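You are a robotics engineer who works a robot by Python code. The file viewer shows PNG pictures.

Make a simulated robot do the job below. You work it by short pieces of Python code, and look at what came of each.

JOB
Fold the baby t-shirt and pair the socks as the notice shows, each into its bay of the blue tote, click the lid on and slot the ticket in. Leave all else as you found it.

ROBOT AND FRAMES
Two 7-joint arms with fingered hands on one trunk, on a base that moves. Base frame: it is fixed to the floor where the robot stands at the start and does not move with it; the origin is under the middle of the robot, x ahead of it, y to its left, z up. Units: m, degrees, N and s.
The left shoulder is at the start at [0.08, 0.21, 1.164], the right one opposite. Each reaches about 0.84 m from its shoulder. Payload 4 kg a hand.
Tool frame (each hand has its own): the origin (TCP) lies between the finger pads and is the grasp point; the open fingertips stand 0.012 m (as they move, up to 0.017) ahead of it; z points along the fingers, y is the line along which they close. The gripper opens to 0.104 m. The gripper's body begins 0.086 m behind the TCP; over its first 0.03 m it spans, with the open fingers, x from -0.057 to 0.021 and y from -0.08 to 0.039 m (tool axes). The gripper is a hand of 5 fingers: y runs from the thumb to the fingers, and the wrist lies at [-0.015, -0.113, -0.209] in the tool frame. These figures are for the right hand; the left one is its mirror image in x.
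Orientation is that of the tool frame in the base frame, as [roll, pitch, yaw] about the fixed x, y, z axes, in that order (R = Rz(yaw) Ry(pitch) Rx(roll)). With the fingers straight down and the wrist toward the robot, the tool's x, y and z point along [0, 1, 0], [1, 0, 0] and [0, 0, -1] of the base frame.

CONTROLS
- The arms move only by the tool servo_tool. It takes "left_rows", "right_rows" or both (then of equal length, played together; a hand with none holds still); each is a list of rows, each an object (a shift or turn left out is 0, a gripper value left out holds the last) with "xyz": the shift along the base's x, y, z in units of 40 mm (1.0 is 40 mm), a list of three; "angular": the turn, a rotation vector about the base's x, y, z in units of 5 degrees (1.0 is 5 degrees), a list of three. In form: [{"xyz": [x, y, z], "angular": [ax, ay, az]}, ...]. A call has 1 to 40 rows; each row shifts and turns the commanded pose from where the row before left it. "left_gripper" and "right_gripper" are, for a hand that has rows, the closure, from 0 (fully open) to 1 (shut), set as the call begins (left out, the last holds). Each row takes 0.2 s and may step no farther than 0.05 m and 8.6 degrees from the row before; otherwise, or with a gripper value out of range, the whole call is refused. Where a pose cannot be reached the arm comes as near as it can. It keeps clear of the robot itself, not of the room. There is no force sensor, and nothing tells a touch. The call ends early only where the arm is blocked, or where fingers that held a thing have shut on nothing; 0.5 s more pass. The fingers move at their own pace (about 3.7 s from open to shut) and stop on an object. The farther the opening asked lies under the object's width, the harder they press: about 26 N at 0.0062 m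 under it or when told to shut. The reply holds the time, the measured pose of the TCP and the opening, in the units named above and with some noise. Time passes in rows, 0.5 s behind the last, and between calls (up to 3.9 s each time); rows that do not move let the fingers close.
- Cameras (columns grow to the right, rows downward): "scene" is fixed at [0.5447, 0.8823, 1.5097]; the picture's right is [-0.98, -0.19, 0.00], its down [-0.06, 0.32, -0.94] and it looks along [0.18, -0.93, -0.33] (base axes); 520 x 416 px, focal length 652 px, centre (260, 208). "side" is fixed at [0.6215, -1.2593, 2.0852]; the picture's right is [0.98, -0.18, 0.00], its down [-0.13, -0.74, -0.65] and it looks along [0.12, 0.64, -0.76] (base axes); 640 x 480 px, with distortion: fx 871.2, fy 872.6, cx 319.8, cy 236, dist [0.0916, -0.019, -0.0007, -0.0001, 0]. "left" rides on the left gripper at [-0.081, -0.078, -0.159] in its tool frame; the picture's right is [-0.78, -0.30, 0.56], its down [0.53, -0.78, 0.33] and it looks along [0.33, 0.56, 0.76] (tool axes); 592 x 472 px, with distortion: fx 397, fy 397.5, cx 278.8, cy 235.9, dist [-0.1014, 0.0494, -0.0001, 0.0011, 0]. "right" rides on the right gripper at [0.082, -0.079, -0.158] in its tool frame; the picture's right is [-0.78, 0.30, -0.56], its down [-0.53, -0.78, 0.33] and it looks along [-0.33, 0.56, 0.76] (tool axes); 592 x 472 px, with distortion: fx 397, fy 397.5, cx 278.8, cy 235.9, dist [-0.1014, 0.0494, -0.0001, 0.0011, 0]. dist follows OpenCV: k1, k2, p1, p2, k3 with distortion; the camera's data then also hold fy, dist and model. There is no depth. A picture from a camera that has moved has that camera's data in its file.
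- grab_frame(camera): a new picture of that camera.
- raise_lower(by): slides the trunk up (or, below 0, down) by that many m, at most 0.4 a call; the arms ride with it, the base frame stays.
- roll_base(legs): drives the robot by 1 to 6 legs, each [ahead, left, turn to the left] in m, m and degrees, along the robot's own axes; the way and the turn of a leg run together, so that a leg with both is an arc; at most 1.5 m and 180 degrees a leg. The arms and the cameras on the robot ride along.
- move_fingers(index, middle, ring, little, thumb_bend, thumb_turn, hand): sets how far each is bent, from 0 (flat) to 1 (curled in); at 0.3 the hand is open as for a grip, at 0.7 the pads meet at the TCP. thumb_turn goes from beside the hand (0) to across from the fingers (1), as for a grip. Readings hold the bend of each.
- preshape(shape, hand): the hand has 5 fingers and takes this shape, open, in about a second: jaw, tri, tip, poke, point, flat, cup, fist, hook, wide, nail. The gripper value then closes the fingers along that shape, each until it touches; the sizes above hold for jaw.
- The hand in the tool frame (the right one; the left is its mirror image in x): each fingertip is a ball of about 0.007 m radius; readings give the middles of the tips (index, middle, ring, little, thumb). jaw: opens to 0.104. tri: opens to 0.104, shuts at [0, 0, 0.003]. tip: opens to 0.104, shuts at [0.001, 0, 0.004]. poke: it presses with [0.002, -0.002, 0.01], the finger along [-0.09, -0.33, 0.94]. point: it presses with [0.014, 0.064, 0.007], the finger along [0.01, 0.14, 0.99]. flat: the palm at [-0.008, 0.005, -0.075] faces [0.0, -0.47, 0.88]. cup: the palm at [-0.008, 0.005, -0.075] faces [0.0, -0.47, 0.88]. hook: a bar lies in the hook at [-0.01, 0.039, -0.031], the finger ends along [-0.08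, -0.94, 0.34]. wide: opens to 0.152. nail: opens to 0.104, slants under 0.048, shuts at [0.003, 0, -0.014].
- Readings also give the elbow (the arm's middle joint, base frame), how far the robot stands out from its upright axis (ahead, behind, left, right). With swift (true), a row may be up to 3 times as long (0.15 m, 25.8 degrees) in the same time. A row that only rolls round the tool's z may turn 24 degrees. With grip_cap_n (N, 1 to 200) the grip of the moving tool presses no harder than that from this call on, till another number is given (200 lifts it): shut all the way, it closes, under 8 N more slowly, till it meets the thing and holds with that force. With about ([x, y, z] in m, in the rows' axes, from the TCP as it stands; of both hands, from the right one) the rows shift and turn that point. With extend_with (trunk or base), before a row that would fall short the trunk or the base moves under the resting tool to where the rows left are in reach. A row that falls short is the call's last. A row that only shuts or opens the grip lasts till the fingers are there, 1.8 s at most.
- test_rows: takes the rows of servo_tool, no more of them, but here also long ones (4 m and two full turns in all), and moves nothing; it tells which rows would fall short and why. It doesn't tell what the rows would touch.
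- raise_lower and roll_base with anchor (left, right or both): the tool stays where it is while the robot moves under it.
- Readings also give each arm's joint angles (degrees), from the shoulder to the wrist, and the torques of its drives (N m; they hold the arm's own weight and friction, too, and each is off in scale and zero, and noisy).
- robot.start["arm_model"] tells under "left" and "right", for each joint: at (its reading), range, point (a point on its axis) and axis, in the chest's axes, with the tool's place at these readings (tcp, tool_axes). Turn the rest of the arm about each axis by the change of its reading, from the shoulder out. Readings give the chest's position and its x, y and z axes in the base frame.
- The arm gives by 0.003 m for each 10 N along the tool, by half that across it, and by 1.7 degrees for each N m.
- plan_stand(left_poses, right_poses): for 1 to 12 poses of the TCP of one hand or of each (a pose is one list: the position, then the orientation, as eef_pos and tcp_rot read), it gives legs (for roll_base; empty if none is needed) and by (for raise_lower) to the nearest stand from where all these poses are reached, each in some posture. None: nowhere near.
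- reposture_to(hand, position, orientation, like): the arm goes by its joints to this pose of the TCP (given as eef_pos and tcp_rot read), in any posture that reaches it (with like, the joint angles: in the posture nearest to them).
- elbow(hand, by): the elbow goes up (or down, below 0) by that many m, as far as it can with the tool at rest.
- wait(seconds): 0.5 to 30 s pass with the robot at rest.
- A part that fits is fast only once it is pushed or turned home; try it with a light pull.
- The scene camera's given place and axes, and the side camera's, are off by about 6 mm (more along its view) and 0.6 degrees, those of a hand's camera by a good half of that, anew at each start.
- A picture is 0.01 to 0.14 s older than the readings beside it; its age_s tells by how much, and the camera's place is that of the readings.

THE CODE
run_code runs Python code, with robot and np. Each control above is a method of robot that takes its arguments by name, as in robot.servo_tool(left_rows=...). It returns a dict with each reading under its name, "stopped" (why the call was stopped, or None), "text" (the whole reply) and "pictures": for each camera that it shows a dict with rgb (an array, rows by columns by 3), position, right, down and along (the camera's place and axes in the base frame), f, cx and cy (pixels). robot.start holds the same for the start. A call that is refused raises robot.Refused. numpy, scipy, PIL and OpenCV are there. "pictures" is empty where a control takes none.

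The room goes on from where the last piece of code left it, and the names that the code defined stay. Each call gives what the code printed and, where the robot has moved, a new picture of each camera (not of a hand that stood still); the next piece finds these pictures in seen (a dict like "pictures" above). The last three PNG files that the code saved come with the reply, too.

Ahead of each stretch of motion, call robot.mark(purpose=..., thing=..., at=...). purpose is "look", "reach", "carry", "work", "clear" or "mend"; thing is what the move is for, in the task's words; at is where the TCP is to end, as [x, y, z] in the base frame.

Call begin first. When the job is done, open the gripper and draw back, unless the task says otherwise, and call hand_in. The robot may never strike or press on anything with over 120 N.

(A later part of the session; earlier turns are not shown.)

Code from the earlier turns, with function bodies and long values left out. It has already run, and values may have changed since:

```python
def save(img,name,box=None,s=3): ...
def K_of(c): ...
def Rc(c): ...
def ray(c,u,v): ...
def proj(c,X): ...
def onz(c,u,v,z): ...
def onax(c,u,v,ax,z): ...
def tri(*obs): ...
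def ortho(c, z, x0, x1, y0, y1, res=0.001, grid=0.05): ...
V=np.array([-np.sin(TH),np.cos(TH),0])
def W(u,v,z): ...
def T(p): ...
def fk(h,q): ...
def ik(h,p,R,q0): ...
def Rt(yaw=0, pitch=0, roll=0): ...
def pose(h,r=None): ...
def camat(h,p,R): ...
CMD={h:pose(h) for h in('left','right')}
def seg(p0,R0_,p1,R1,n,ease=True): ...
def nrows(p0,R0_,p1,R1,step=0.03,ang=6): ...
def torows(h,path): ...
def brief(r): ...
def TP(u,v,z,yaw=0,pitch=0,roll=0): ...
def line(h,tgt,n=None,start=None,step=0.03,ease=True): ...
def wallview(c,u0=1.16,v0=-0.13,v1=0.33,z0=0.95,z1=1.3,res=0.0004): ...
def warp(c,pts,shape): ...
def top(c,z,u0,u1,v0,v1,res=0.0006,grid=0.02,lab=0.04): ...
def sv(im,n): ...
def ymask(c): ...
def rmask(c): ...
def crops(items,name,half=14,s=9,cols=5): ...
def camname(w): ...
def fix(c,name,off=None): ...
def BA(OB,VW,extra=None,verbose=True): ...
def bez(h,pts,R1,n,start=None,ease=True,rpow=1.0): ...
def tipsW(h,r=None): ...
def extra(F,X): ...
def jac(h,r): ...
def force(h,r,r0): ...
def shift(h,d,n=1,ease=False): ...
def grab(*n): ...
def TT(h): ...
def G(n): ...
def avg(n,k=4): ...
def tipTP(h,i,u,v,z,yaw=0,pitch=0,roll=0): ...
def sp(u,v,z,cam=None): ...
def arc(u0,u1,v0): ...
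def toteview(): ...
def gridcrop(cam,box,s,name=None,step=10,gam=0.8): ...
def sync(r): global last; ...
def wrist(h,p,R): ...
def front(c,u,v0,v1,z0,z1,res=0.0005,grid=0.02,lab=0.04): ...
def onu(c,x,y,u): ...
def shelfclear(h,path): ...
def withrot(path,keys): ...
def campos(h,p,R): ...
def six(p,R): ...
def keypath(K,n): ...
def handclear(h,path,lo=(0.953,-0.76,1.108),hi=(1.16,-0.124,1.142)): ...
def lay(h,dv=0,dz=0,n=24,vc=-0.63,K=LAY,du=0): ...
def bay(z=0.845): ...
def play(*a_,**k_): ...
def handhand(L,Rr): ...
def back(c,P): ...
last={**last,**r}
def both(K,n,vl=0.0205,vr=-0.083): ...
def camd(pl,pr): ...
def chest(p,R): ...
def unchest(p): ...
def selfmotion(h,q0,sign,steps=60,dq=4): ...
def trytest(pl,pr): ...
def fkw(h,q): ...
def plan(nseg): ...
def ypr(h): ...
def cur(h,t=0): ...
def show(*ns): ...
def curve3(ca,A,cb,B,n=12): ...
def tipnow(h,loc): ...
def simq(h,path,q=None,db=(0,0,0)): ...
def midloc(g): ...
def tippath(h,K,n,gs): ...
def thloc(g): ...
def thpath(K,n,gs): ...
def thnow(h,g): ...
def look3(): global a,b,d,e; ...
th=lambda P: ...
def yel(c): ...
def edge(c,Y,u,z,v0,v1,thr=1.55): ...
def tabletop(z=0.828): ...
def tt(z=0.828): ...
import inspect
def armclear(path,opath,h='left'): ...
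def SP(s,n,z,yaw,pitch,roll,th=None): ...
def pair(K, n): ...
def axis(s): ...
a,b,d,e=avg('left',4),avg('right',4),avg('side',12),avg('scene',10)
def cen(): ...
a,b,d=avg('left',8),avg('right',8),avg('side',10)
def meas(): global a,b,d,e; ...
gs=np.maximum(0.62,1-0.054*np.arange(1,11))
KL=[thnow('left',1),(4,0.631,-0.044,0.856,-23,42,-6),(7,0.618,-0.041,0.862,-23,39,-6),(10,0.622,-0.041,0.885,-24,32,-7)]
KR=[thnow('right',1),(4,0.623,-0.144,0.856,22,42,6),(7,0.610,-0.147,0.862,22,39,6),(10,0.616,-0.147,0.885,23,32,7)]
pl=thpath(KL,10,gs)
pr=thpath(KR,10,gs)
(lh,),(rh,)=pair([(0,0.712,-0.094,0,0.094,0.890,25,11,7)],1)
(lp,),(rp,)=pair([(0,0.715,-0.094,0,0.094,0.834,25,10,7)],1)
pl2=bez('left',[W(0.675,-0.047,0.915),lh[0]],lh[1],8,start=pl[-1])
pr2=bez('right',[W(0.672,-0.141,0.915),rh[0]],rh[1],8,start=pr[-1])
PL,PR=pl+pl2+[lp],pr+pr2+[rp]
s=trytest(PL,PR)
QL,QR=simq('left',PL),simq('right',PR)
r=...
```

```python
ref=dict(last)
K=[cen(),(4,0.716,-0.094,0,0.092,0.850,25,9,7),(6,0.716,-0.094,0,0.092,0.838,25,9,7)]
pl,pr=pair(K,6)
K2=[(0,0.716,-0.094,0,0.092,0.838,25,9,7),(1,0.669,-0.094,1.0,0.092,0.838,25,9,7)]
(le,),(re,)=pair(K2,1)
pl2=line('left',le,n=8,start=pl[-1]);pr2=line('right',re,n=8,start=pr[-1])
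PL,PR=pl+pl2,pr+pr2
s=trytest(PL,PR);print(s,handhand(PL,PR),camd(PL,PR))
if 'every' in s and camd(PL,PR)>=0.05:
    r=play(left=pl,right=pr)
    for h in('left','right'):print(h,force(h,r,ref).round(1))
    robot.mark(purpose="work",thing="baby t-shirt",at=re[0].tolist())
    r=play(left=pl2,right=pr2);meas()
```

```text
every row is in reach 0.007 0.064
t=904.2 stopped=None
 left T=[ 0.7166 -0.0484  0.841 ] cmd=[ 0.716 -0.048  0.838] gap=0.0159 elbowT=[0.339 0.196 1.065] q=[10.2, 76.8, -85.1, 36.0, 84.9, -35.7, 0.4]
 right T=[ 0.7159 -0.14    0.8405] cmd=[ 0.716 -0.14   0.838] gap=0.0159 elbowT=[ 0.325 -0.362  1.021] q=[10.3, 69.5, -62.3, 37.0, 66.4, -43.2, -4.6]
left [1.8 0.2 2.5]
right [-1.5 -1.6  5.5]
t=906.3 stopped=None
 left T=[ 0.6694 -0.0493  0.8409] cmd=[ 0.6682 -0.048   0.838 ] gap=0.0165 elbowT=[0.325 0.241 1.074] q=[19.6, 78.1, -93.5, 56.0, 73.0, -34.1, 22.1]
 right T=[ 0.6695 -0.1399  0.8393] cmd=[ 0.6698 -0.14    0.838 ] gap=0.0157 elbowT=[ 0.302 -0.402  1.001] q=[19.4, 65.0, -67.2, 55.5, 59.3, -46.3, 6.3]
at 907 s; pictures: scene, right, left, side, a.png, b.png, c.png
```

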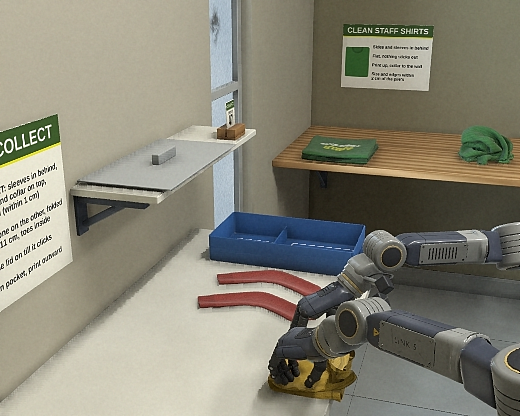

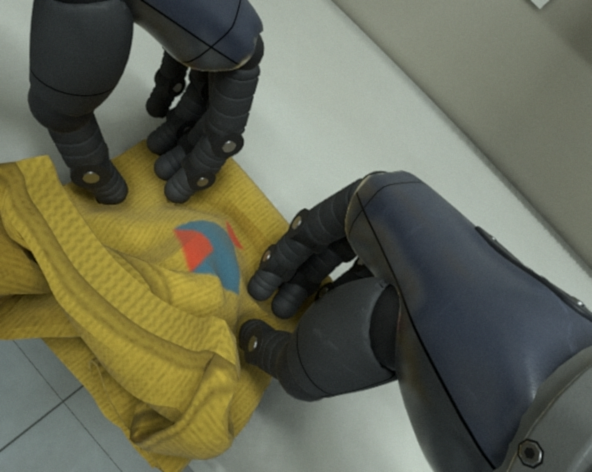

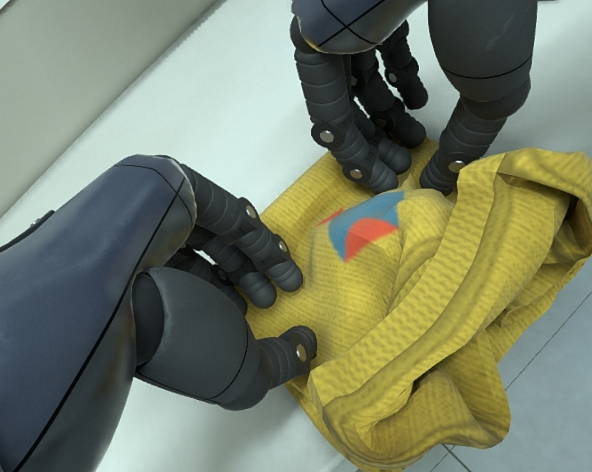

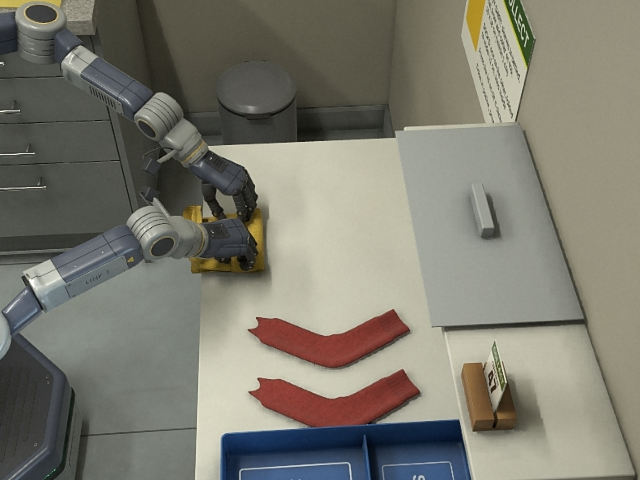

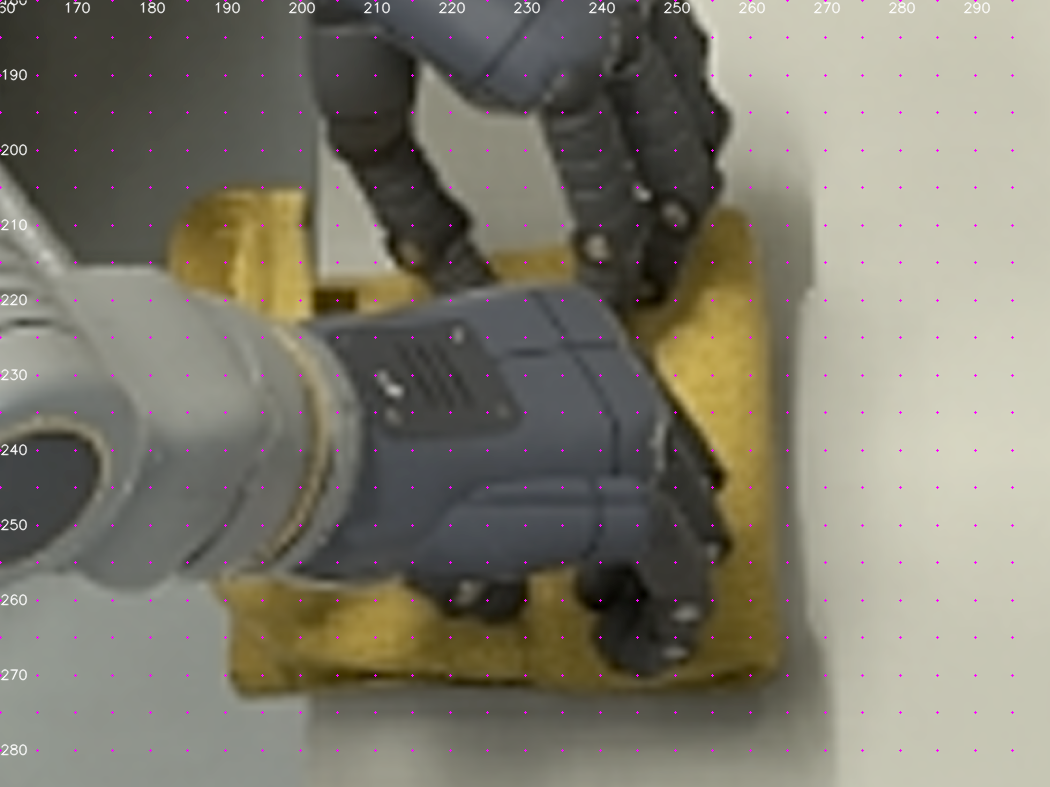

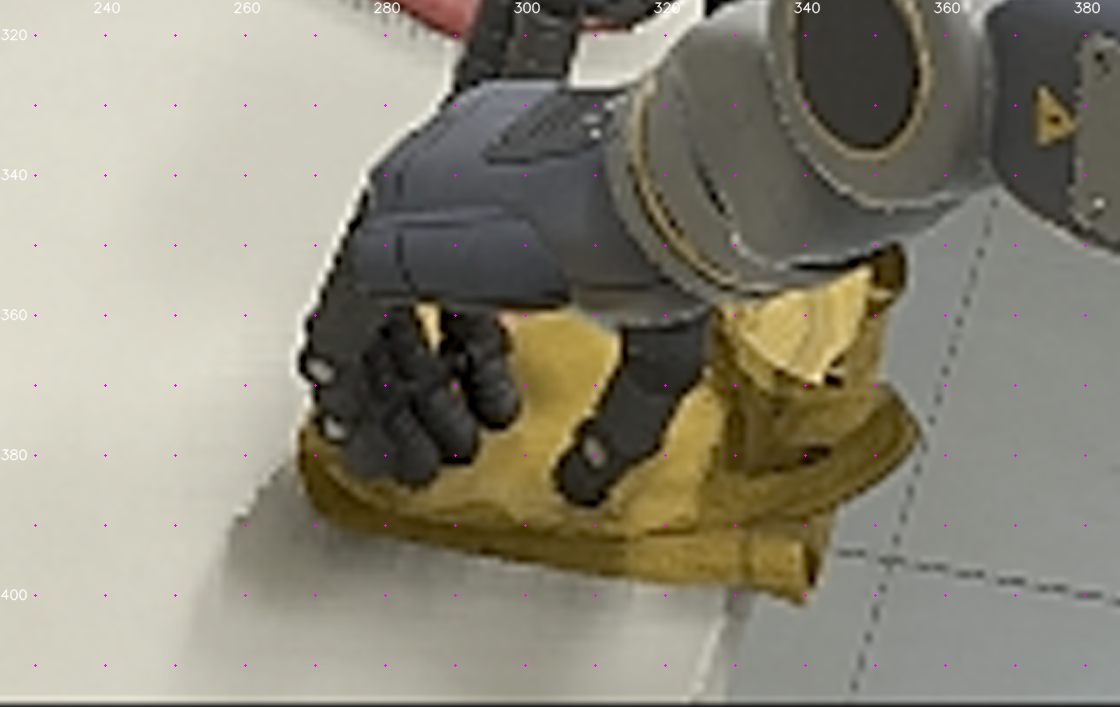

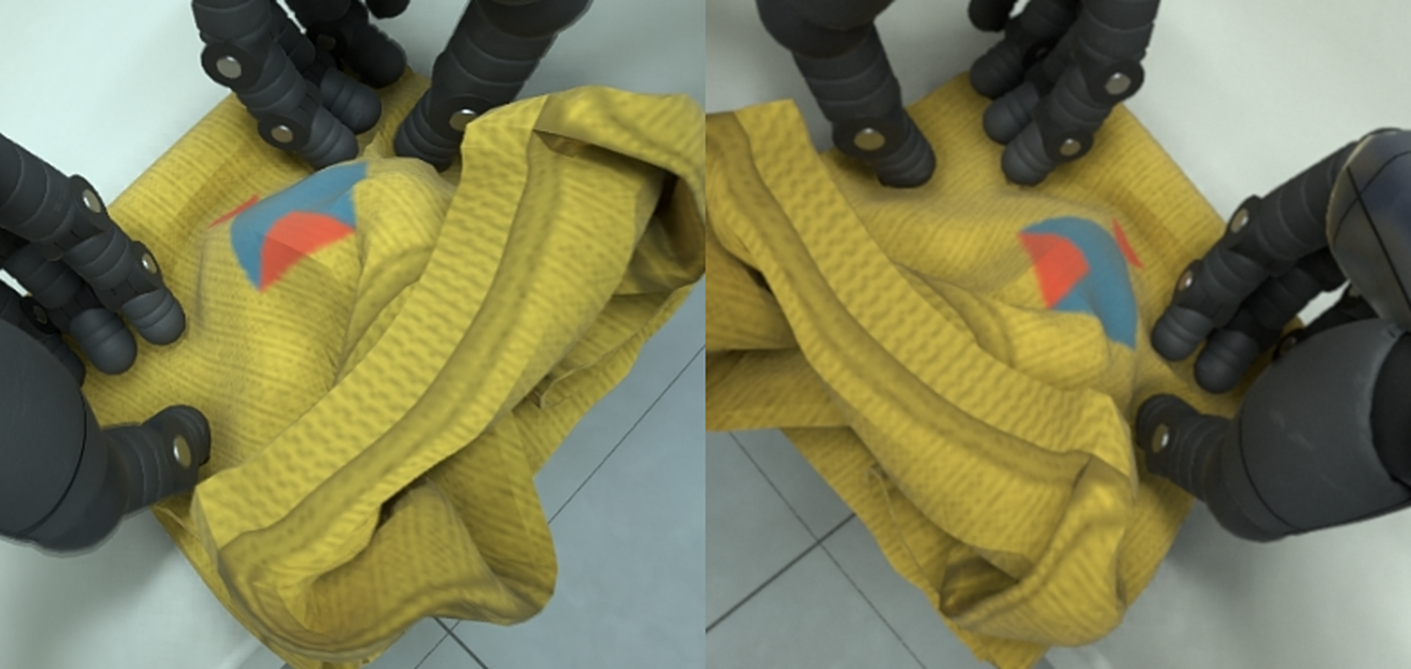

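```python
l1=TP(0.659,-0.048,0.838,-24,9,-7);r1=TP(0.661,-0.140,0.838,26,9,7)
pl=line('left',l1,n=3);pr=line('right',r1,n=3)
KL=[(0,0.659,-0.048,0.838,-24,9,-7),(3,0.657,-0.048,0.860,-24,9,-7),(5,0.635,-0.049,0.862,-25,10,-7),(9,0.590,-0.050,0.860,-25,14,-6),(13,0.556,-0.050,0.852,-25,20,-6)]
pl2=keypath(KL,13);pr2=[r1]*13
s=trytest(pl+pl2,pr+pr2);QL=simq('left',pl+pl2);print(s,handhand(pl+pl2,pr+pr2),camd(pl+pl2,pr+pr2),QL[-1].round(0))
if 'every' in s and camd(pl+pl2,pr+pr2)>=0.05 and QL[:,1].min()>12:
    robot.mark(purpose="work",thing="baby t-shirt",at=pl2[-1][0].tolist())
    r=play(left=pl+pl2,right=pr+pr2);meas()
```

```text
every row is in reach 0.007 0.064 [ 39.  67. -96.  94.  28. -39.  55.   0.]
t=910.7 stopped=None
 left T=[ 0.5559 -0.0503  0.8517] cmd=[ 0.556 -0.05   0.852] gap=0.0173 elbowT=[0.262 0.318 1.03 ] q=[39.1, 69.2, -97.7, 94.4, 27.4, -38.0, 58.2]
 right T=[ 0.6607 -0.14    0.8395] cmd=[ 0.661 -0.14   0.838] gap=0.0116 elbowT=[ 0.298 -0.408  0.997] q=[20.8, 64.2, -67.7, 58.5, 57.9, -47.1, 8.1]
at 911 s; pictures: scene, right, left, side, a.png, b.png, c.png
```

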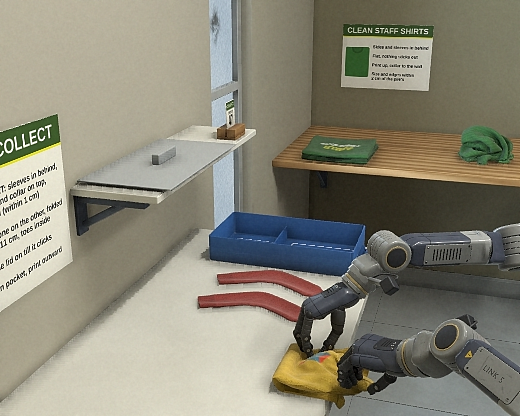

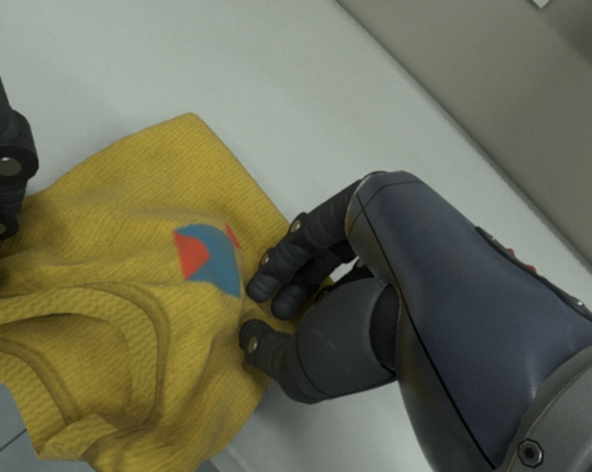

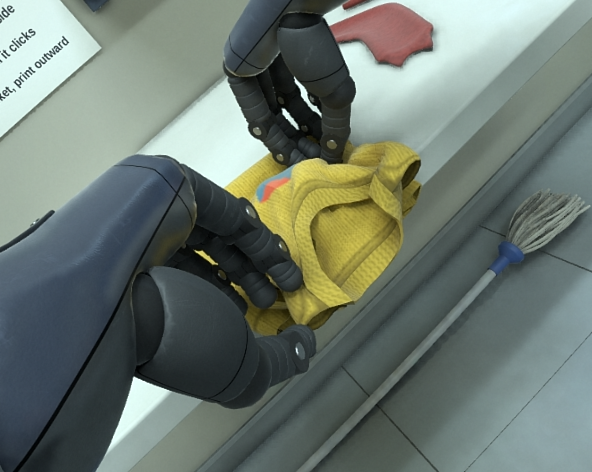

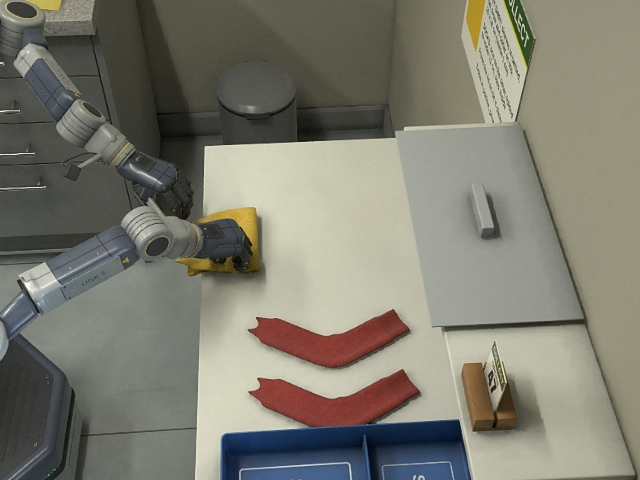

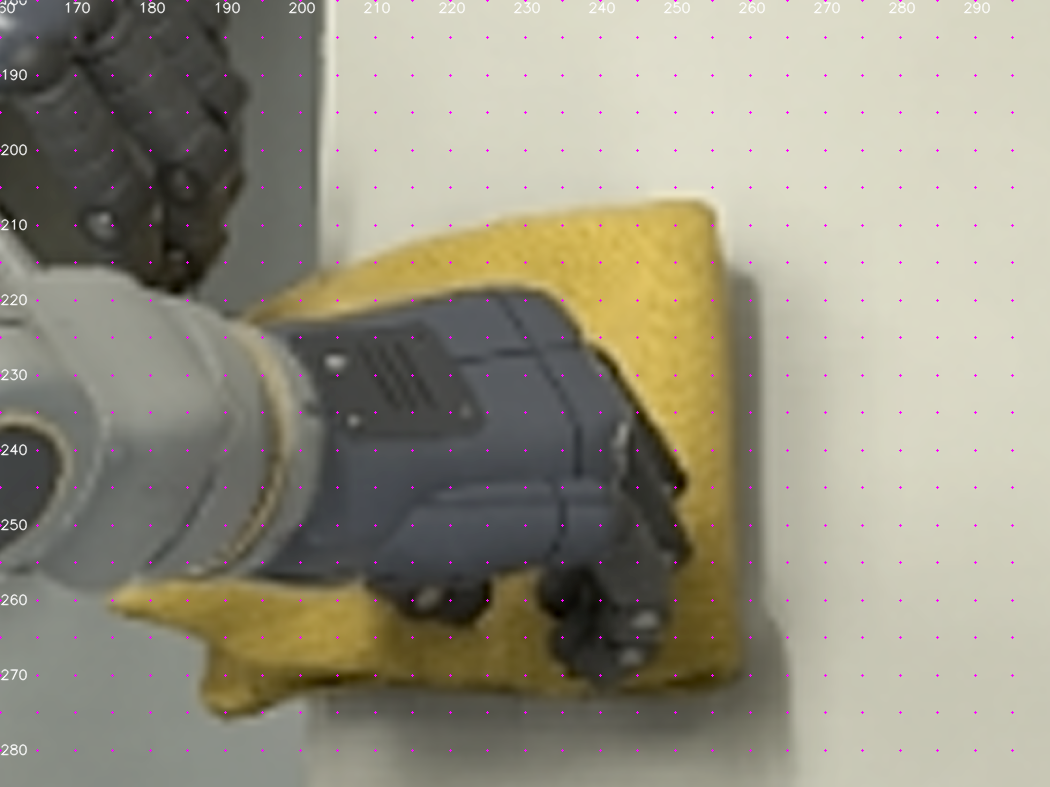

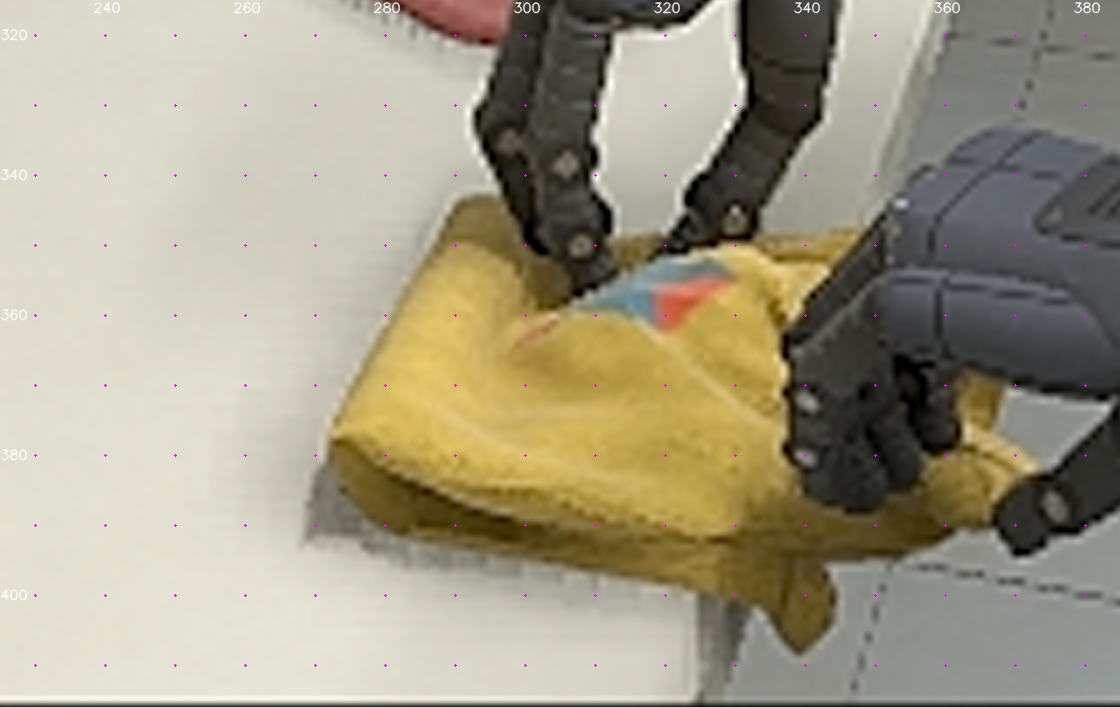

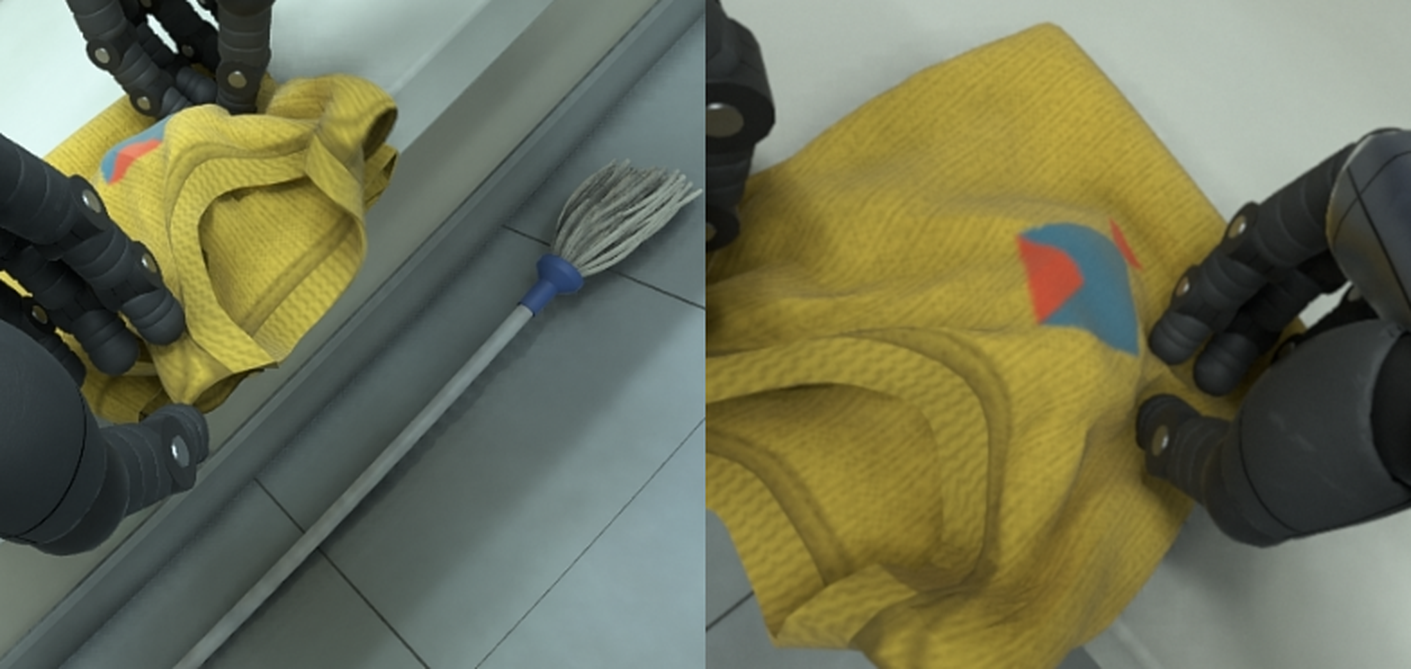

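```python
a,b,d,e=avg('left',5),avg('right',5),avg('side',10),avg('scene',10)
gridcrop(a,(230,130,440,350),5,'a.png',step=10);gridcrop(e,(320,355,385,416),14,'b.png',step=5);gridcrop(b,(0,270,260,472),4,'c.png',step=20)
for n,obs in dict(colL=((a,353,303),(e,368,381)),shL=((a,303,324),(e,365,389)),colR=((a,398,217),(b,39,458)),shR=((a,419,160),(d,174.5,260)),hemR=((a,421,185),(d,187,272)),hemLc=((a,256,332),(e,339,408))).items():
    X,res=tri(*obs);print(n,T(X).round(4),np.round(res,4))
for p in((255,210),(257.5,240),(259,267)):print('apex',T(onz(d,*p,0.836)).round(3))
```

```text
colL [ 0.5499 -0.078   0.8333] [0.0037 0.0037]
shL [ 0.5541 -0.052   0.8371] [0.0004 0.0004]
colR [ 0.5559 -0.1225  0.8426] [0.0001 0.0001]
shR [ 0.5661 -0.1527  0.851 ] [0.0003 0.0003]
hemR [ 0.5851 -0.1583  0.8206] [0.001 0.001]
hemLc [ 0.5964 -0.0251  0.8117] [0.0045 0.0045]
apex [ 0.715 -0.023  0.836]
apex [ 0.718 -0.101  0.836]
apex [ 0.719 -0.167  0.836]
at 911 s; pictures: a.png, b.png, c.png
```

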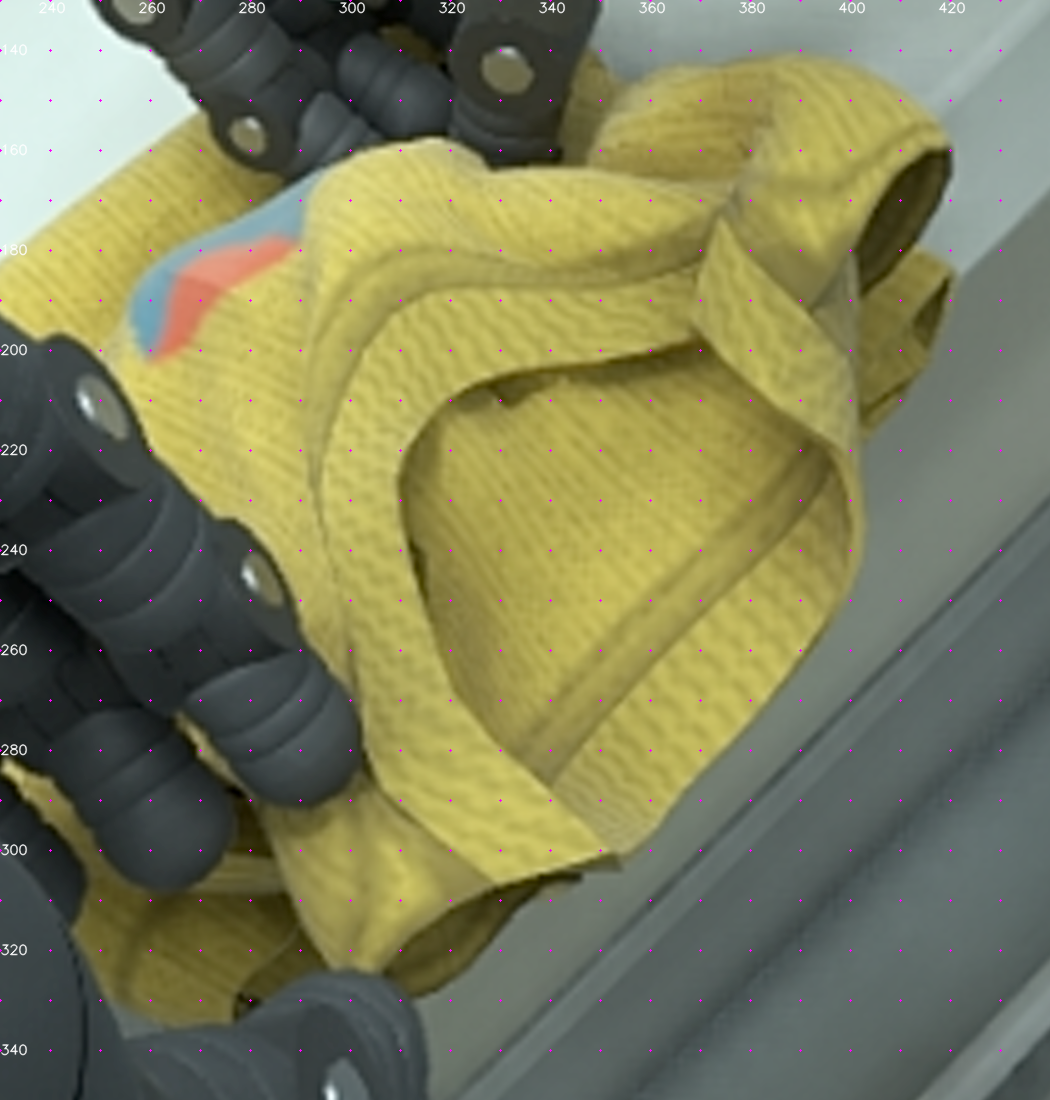

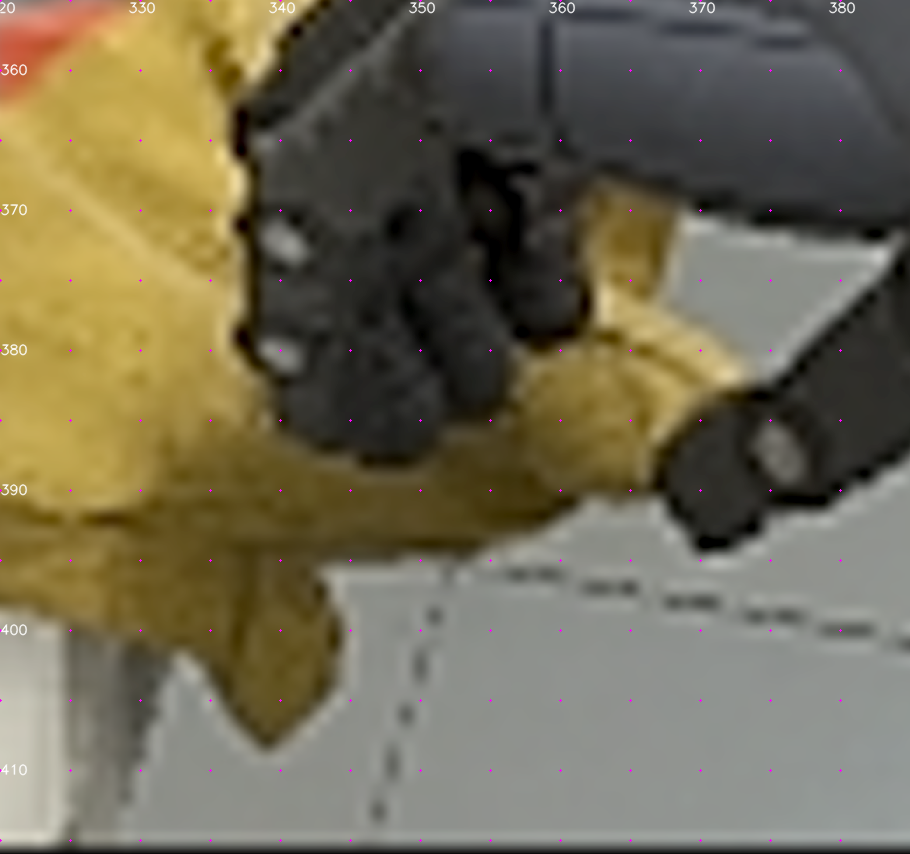

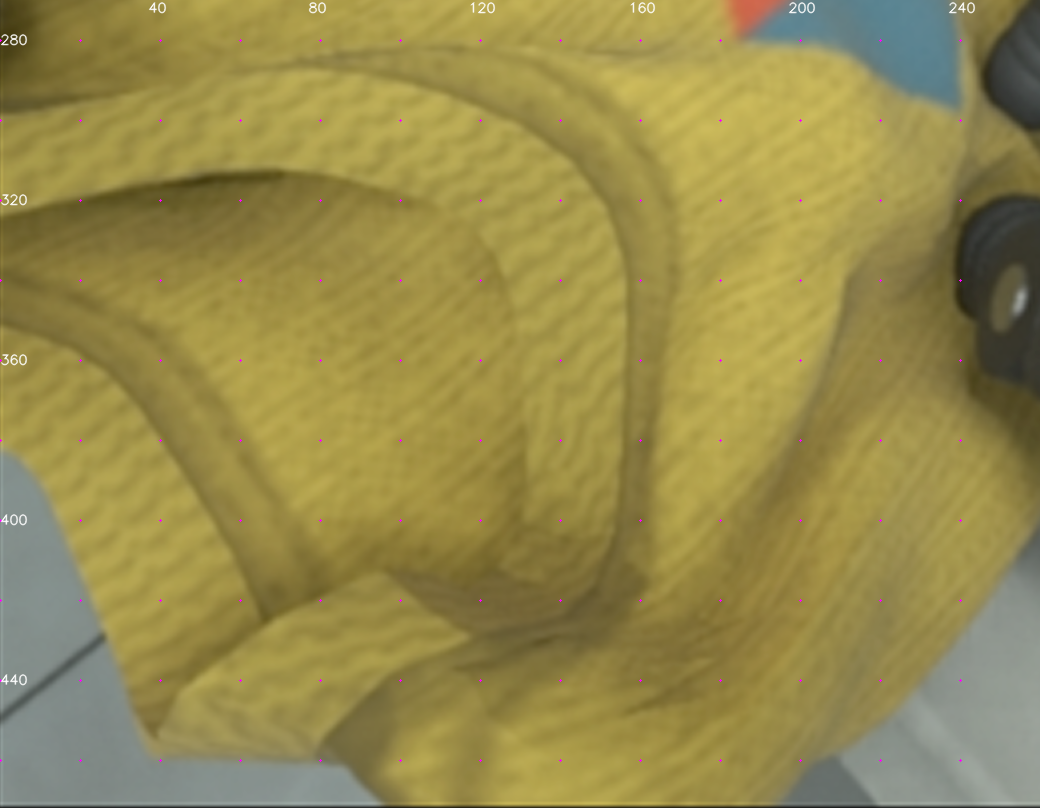

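```python
for ps,pe in (((203,216.5),(328,392)),((195,221),(338,393.5)),((215,212),(315,391))):
    X,res=tri((d,*ps),(e,*pe));print('top left crease',T(X).round(3),np.round(res,4))
gs=np.maximum(0.1,0.84-0.054*np.arange(1,16))
KL=[thnow('left',0.84),(5,0.522,-0.036,0.826,-24,35,-5),(9,0.529,-0.036,0.796,-23,49,-4),(12,0.561,-0.042,0.782,-22,58,-3),(15,0.597,-0.048,0.780,-22,62,-3)]
pl=thpath(KL,15,gs);pr=[CMD['right']]*15
s=trytest(pl,None);QL=simq('left',pl);print(s,handhand(pl,pr),camd(pl,pr),QL[[4,8,11,14]].round(0))
print([T(p+R@(np.array(midloc(g))*[-1,1,1])).round(3).tolist() for (p,R),g in zip(pl,gs)][::2])
if 'every' in s and QL[:,1].min()>8:
    robot.mark(purpose="reach",thing="baby t-shirt",at=W(0.607,-0.05,0.839).tolist())
    r=play(left=pl,lg=0.1);meas();print(T(tipsW('left')).round(3))
    save(a['rgb'],'c.png',(180,100,540,460),2.8)
```

```text
top left crease [ 0.615 -0.031  0.832] [0.0007 0.0007]
top left crease [ 0.598 -0.038  0.828] [0.0002 0.0002]
top left crease [ 0.637 -0.023  0.835] [0.0001 0.0001]
every row is in reach 0.048 0.159 [[ 51.  48. -98. 100.  -5. -32.  62.   0.]
 [ 60.  21. -91.  92. -34. -10.  59.   0.]
 [ 22.   9. -40.  80. -22.   9.  31.   0.]
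 [  7.  15. -26.  70.  -8.  15.  18.   0.]]
[[0.573, -0.046, 0.853], [0.571, -0.044, 0.855], [0.573, -0.044, 0.858], [0.579, -0.044, 0.856], [0.586, -0.044, 0.856], [0.605, -0.046, 0.86], [0.629, -0.05, 0.87], [0.652, -0.053, 0.874]]
t=914.8 stopped=None
 left T=[ 0.6189 -0.0555  0.8295] cmd=[ 0.6193 -0.0542  0.8298] gap=0.0945 elbowT=[0.113 0.131 0.84 ] q=[0.7, 14.7, -17.3, 70.0, -18.0, 15.9, 25.4]
 right T=[ 0.6606 -0.1402  0.8397] cmd=[ 0.661 -0.14   0.838] gap=0.0116 elbowT=[ 0.298 -0.408  0.997] q=[20.7, 64.2, -67.7, 58.3, 57.9, -47.0, 8.0]
[[ 0.644 -0.07   0.874]
 [ 0.651 -0.055  0.874]
 [ 0.654 -0.037  0.876]
 [ 0.646 -0.017  0.882]
 [ 0.596 -0.049  0.779]]
at 915 s; pictures: scene, left, side, a.png, b.png, c.png
```

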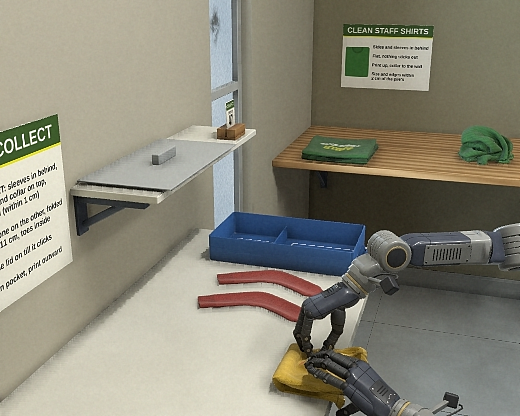

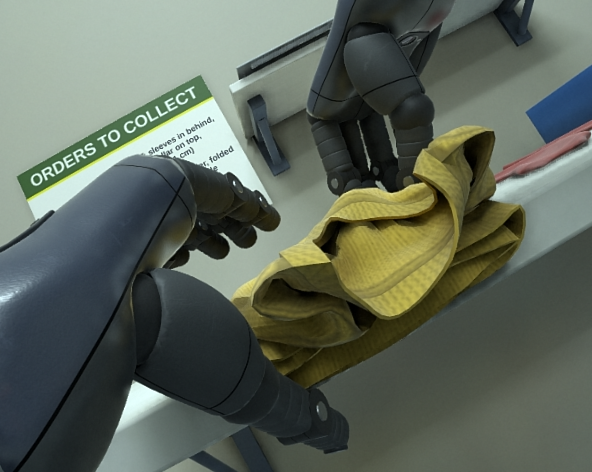

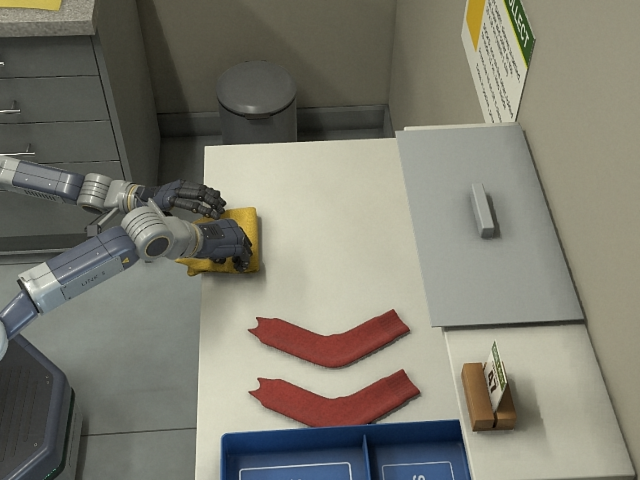

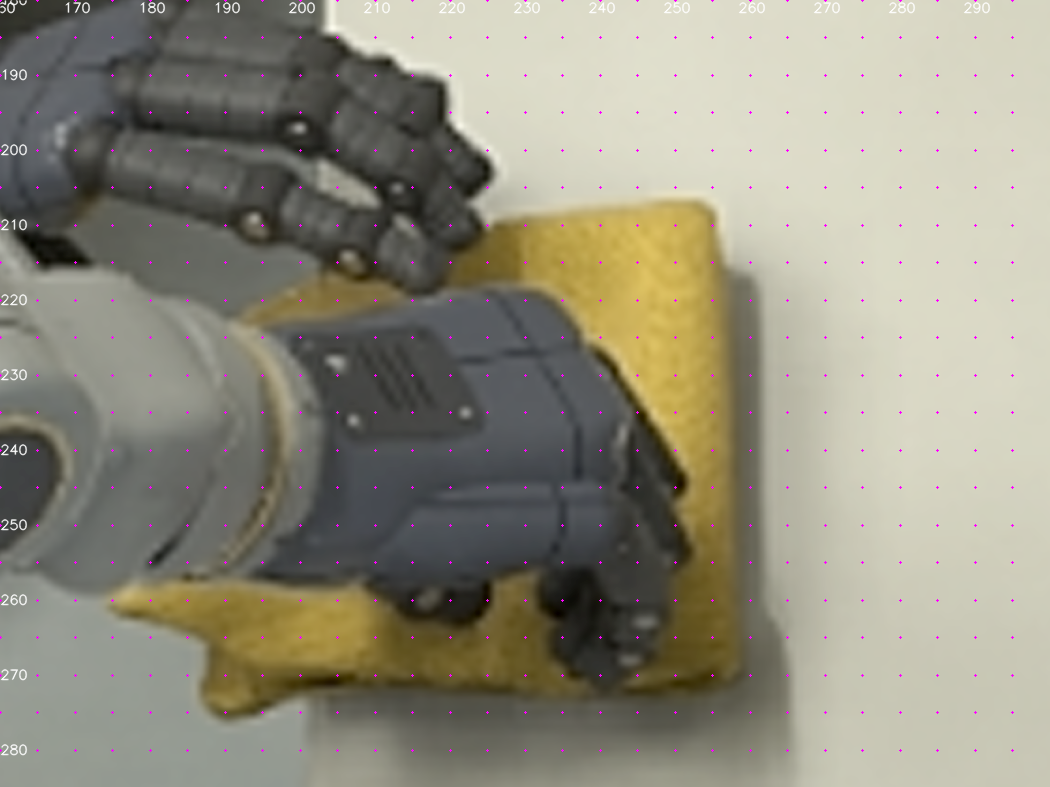

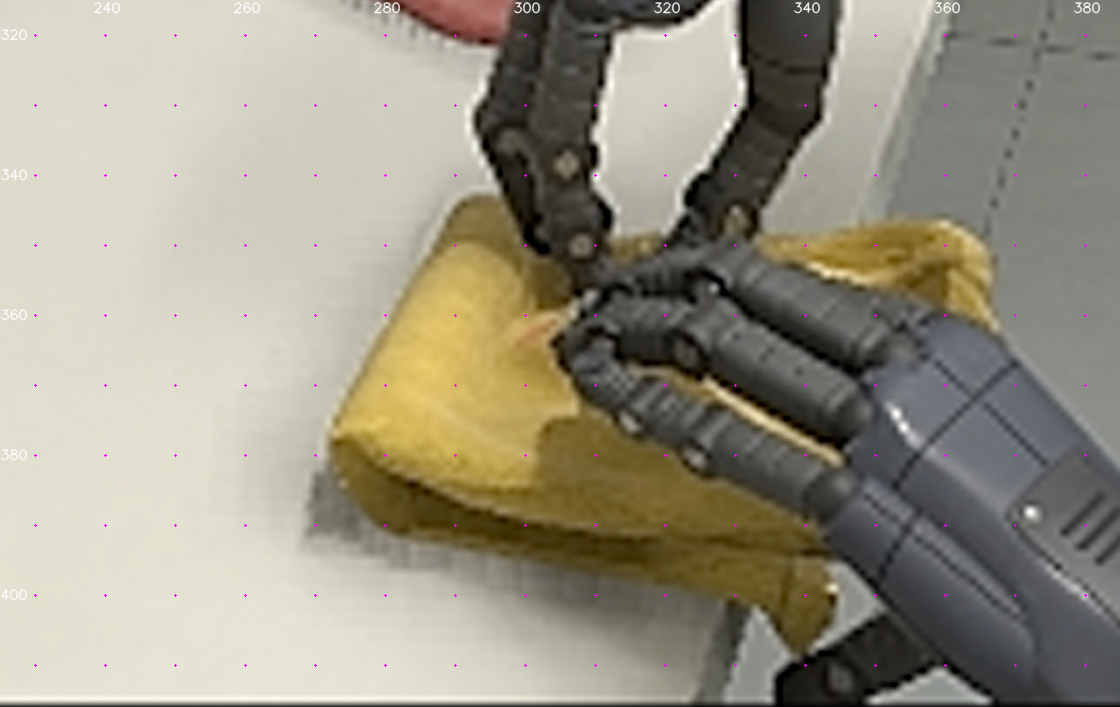

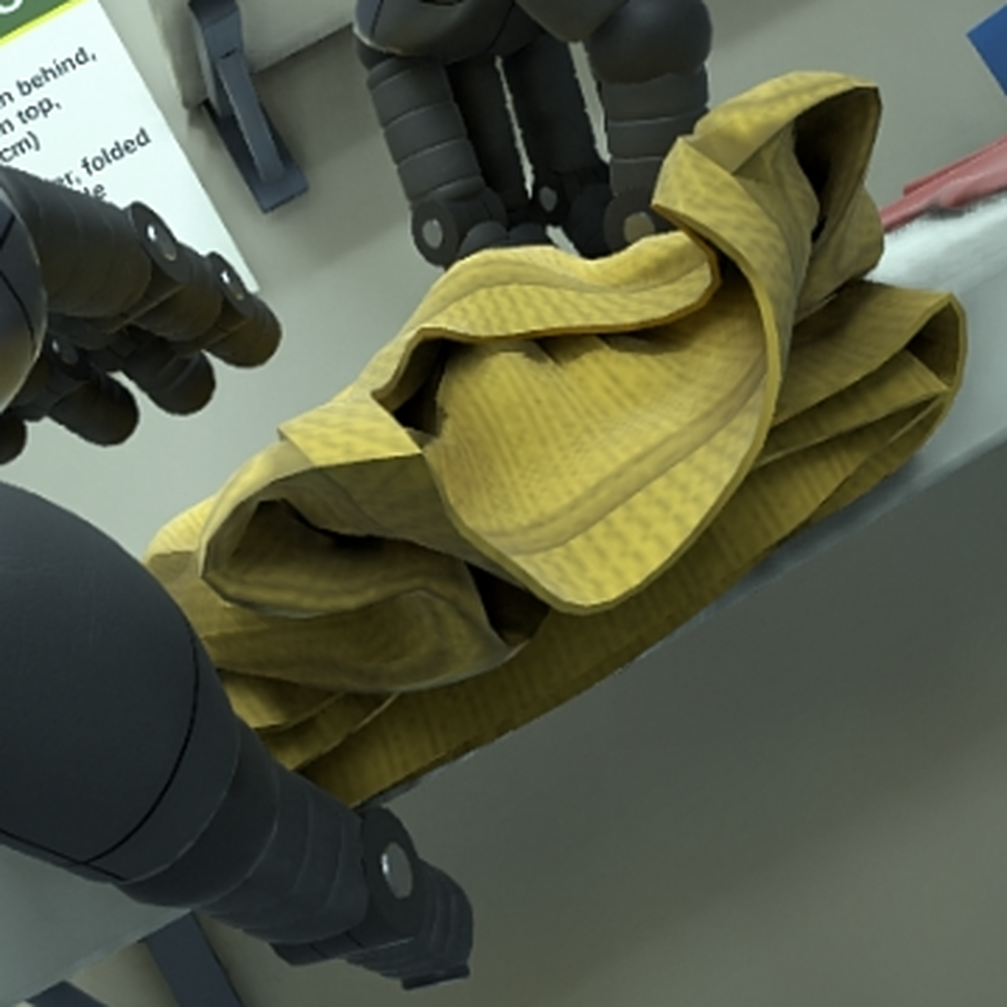

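```python
a,d,e=avg('left',6),avg('side',8),avg('scene',10)
print(T(a['position']).round(3))
for p in((308,388),(345,368),(385,350),(430,320),(480,285),(510,258),(523,225)):
    print(p,[T(onu(a,*p,u)).round(3).tolist() for u in(0.588,0.596,0.604)])
print('table edge low',T(onu(a,400,346,0.611)).round(3),T(onu(a,560,243,0.611)).round(3),'top',T(onu(a,560,188,0.611)).round(3),T(onu(a,130,425,0.611)).round(3))
for v in(-0.025,-0.035,-0.05):
    o=np.array(e['position']);dr=ray(e,339,408.5);s_=(v-o@V)/(dr@V);print('scene hem corner',T(o+s_*dr).round(3))
for p in((325,399),(324.5,405),(323,412)):print('edge scene',T(onz(e,*p,0.8205)).round(3))
print('hemR',T(tri((a,523,212),(d,187,272))[0]).round(3),T(tri((a,505,263),(d,190,275.5))[0]).round(3))
gridcrop(a,(250,280,430,460),5.5,'a.png',step=10,gam=0.6)
```

```text
[ 0.432 -0.064  0.839]
(308, 388) [[0.59, 0.015, 0.8], [0.598, 0.016, 0.798], [0.606, 0.018, 0.796]]
(345, 368) [[0.592, -0.001, 0.8], [0.6, -0.001, 0.797], [0.608, 0.0, 0.795]]
(385, 350) [[0.594, -0.018, 0.798], [0.602, -0.018, 0.796], [0.61, -0.018, 0.794]]
(430, 320) [[0.596, -0.039, 0.799], [0.604, -0.04, 0.797], [0.612, -0.042, 0.795]]
(480, 285) [[0.599, -0.063, 0.801], [0.607, -0.066, 0.799], [0.615, -0.068, 0.797]]
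(510, 258) [[0.6, -0.08, 0.804], [0.609, -0.083, 0.802], [0.617, -0.086, 0.801]]
(523, 225) [[0.602, -0.092, 0.813], [0.61, -0.096, 0.811], [0.619, -0.099, 0.81]]
table edge low [ 0.618 -0.025  0.79 ] [ 0.627 -0.114  0.793] top [ 0.629 -0.128  0.815] [0.604 0.097 0.817]
Traceback (most recent call last):
  File "code304", line 7, in <module>
    o=np.array(e['position']);dr=ray(e,339,408.5);s_=(v-o@V)/(dr@V);print('scene hem corner',T(o+s_*dr).round(3))
                                                                                                 ~~^~~
ValueError: operands could not be broadcast together with shapes (2,) (2,3)
at 915 s; pictures: none, as the robot has not moved
```

```python
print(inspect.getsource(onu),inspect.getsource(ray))
def onv(c,x,y,v):
    o,dr=ray(c,x,y);return T(o+(v-o@V)/(dr@V)*dr)
for p in((308,388),(345,368),(385,350),(430,320),(480,285),(510,258),(523,225)):
    print(p,[onu(a,*p,u).round(3).tolist() for u in(0.588,0.604)])
print('table edge low',onu(a,400,346,0.611).round(3),onu(a,560,243,0.611).round(3),'top',onu(a,560,188,0.611).round(3))
for v in(-0.025,-0.035,-0.05):print('scene hem corner',onv(e,339,408.5,v).round(3))
for p in((325,399),(324.5,405),(323,412)):print('edge scene',T(onz(e,*p,0.8205)).round(3))
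print('hemR',T(tri((a,523,212),(d,187,272))[0]).round(3),T(tri((a,505,263),(d,190,275.5))[0]).round(3))
gridcrop(a,(250,280,430,460),5.5,'a.png',step=10,gam=0.6)
```

```text
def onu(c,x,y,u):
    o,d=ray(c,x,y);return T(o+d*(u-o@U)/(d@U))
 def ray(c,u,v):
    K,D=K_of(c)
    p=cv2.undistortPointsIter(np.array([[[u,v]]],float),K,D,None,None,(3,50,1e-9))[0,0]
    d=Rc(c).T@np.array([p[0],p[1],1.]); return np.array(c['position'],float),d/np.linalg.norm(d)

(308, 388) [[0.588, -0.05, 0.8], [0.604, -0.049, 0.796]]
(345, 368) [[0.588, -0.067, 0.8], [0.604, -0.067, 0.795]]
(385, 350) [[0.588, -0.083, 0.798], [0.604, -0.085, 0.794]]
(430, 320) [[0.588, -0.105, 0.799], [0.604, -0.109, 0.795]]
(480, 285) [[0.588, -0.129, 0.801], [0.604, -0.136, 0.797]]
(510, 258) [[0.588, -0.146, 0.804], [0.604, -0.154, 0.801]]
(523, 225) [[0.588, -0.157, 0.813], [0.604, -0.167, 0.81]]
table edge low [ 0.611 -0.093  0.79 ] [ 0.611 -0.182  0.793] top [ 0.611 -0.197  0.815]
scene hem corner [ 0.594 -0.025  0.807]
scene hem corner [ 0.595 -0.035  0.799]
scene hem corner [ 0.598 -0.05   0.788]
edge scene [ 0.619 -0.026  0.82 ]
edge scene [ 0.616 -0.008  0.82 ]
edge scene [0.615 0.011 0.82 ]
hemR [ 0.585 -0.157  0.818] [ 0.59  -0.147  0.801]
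at 915 s; pictures: a.png
```

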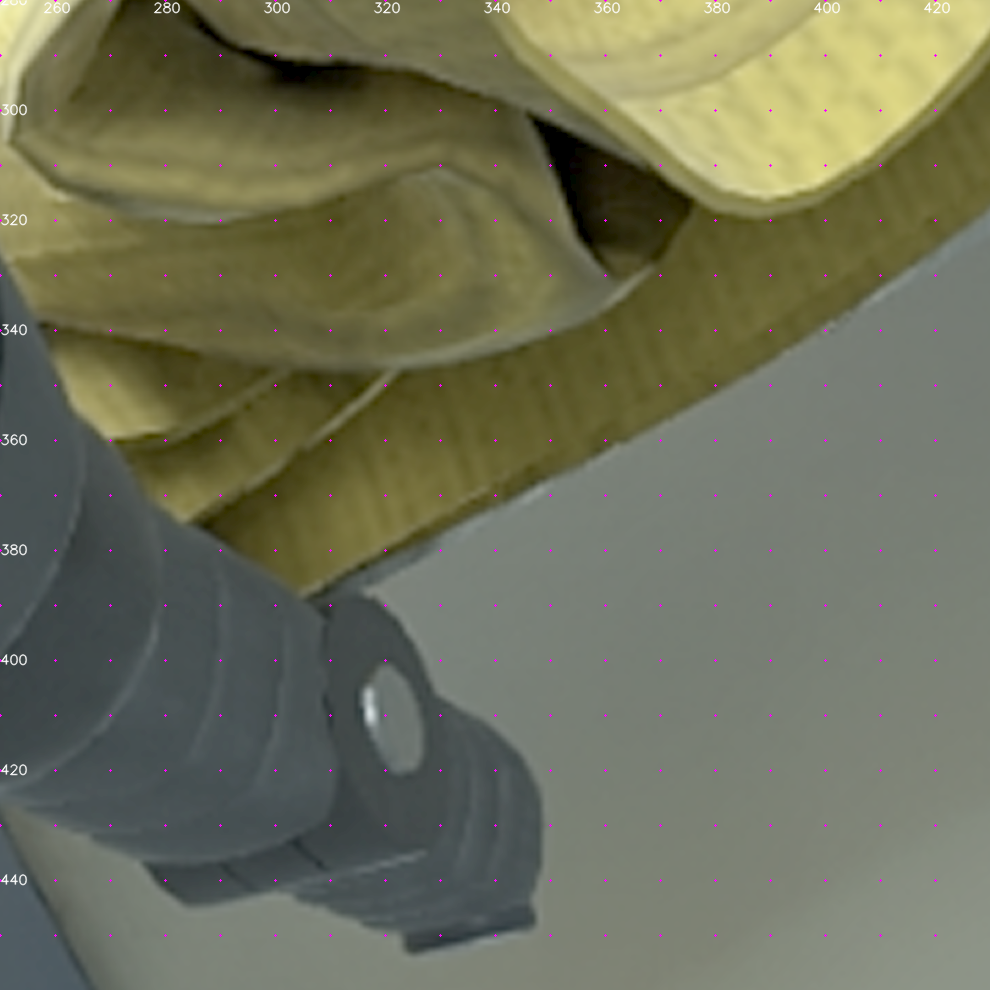

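```python
gs=np.minimum(1,0.1+0.054*np.arange(1,20))
KL=[thnow('left',0.1),(2,0.602,-0.049,0.786,-22,62,-3),(5,0.598,-0.050,0.800,-22,62,-3),(8,0.595,-0.051,0.816,-22,62,-3),(11,0.599,-0.051,0.828,-22,61,-3),(14,0.604,-0.050,0.831,-22,60,-3),(19,0.603,-0.047,0.832,-22,58,-3)]
pl=thpath(KL,19,gs);pr=[CMD['right']]*19
s=trytest(pl,None);QL=simq('left',pl);print(s,handhand(pl,pr),camd(pl,pr),QL[[4,11,18]].round(0))
if 'every' in s and QL[:,1].min()>8:
    r=play(left=pl[:10],lg=0.64,quiet=True)
    a0=avg('left',2);e0=avg('scene',4)
    r=play(left=pl[10:],lg=1);meas();print(T(tipsW('left')).round(3),last['left_bend'])
    save(np.hstack([a0['rgb'][120:460,200:540],a['rgb'][120:460,200:540]]),'c.png',None,2.3)
```

```text
every row is in reach 0.065 0.193 [[  2.  13. -19.  73. -19.  14.  27.   0.]
 [  8.  13. -25.  77. -25.  10.  33.   0.]
 [ 15.  13. -33.  78. -29.   7.  40.   0.]]
t=919.5 stopped=None
 left T=[ 0.6056 -0.0486  0.84  ] cmd=[ 0.6055 -0.0476  0.8398] gap=0.0043 elbowT=[0.103 0.147 0.839] q=[13.9, 13.2, -32.1, 78.1, -28.7, 7.0, 38.8]
 right T=[ 0.6605 -0.1401  0.8396] cmd=[ 0.661 -0.14   0.838] gap=0.0116 elbowT=[ 0.298 -0.408  0.997] q=[20.7, 64.2, -67.7, 58.3, 58.0, -47.0, 8.0]
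[[ 0.611 -0.057  0.845]
 [ 0.616 -0.041  0.843]
 [ 0.616 -0.022  0.84 ]
 [ 0.614 -0.005  0.846]
 [ 0.601 -0.048  0.827]] [0.69, 0.7, 0.71, 0.72, 0.66, 1.0]
at 923 s; pictures: scene, left, side, a.png, b.png, c.png
```

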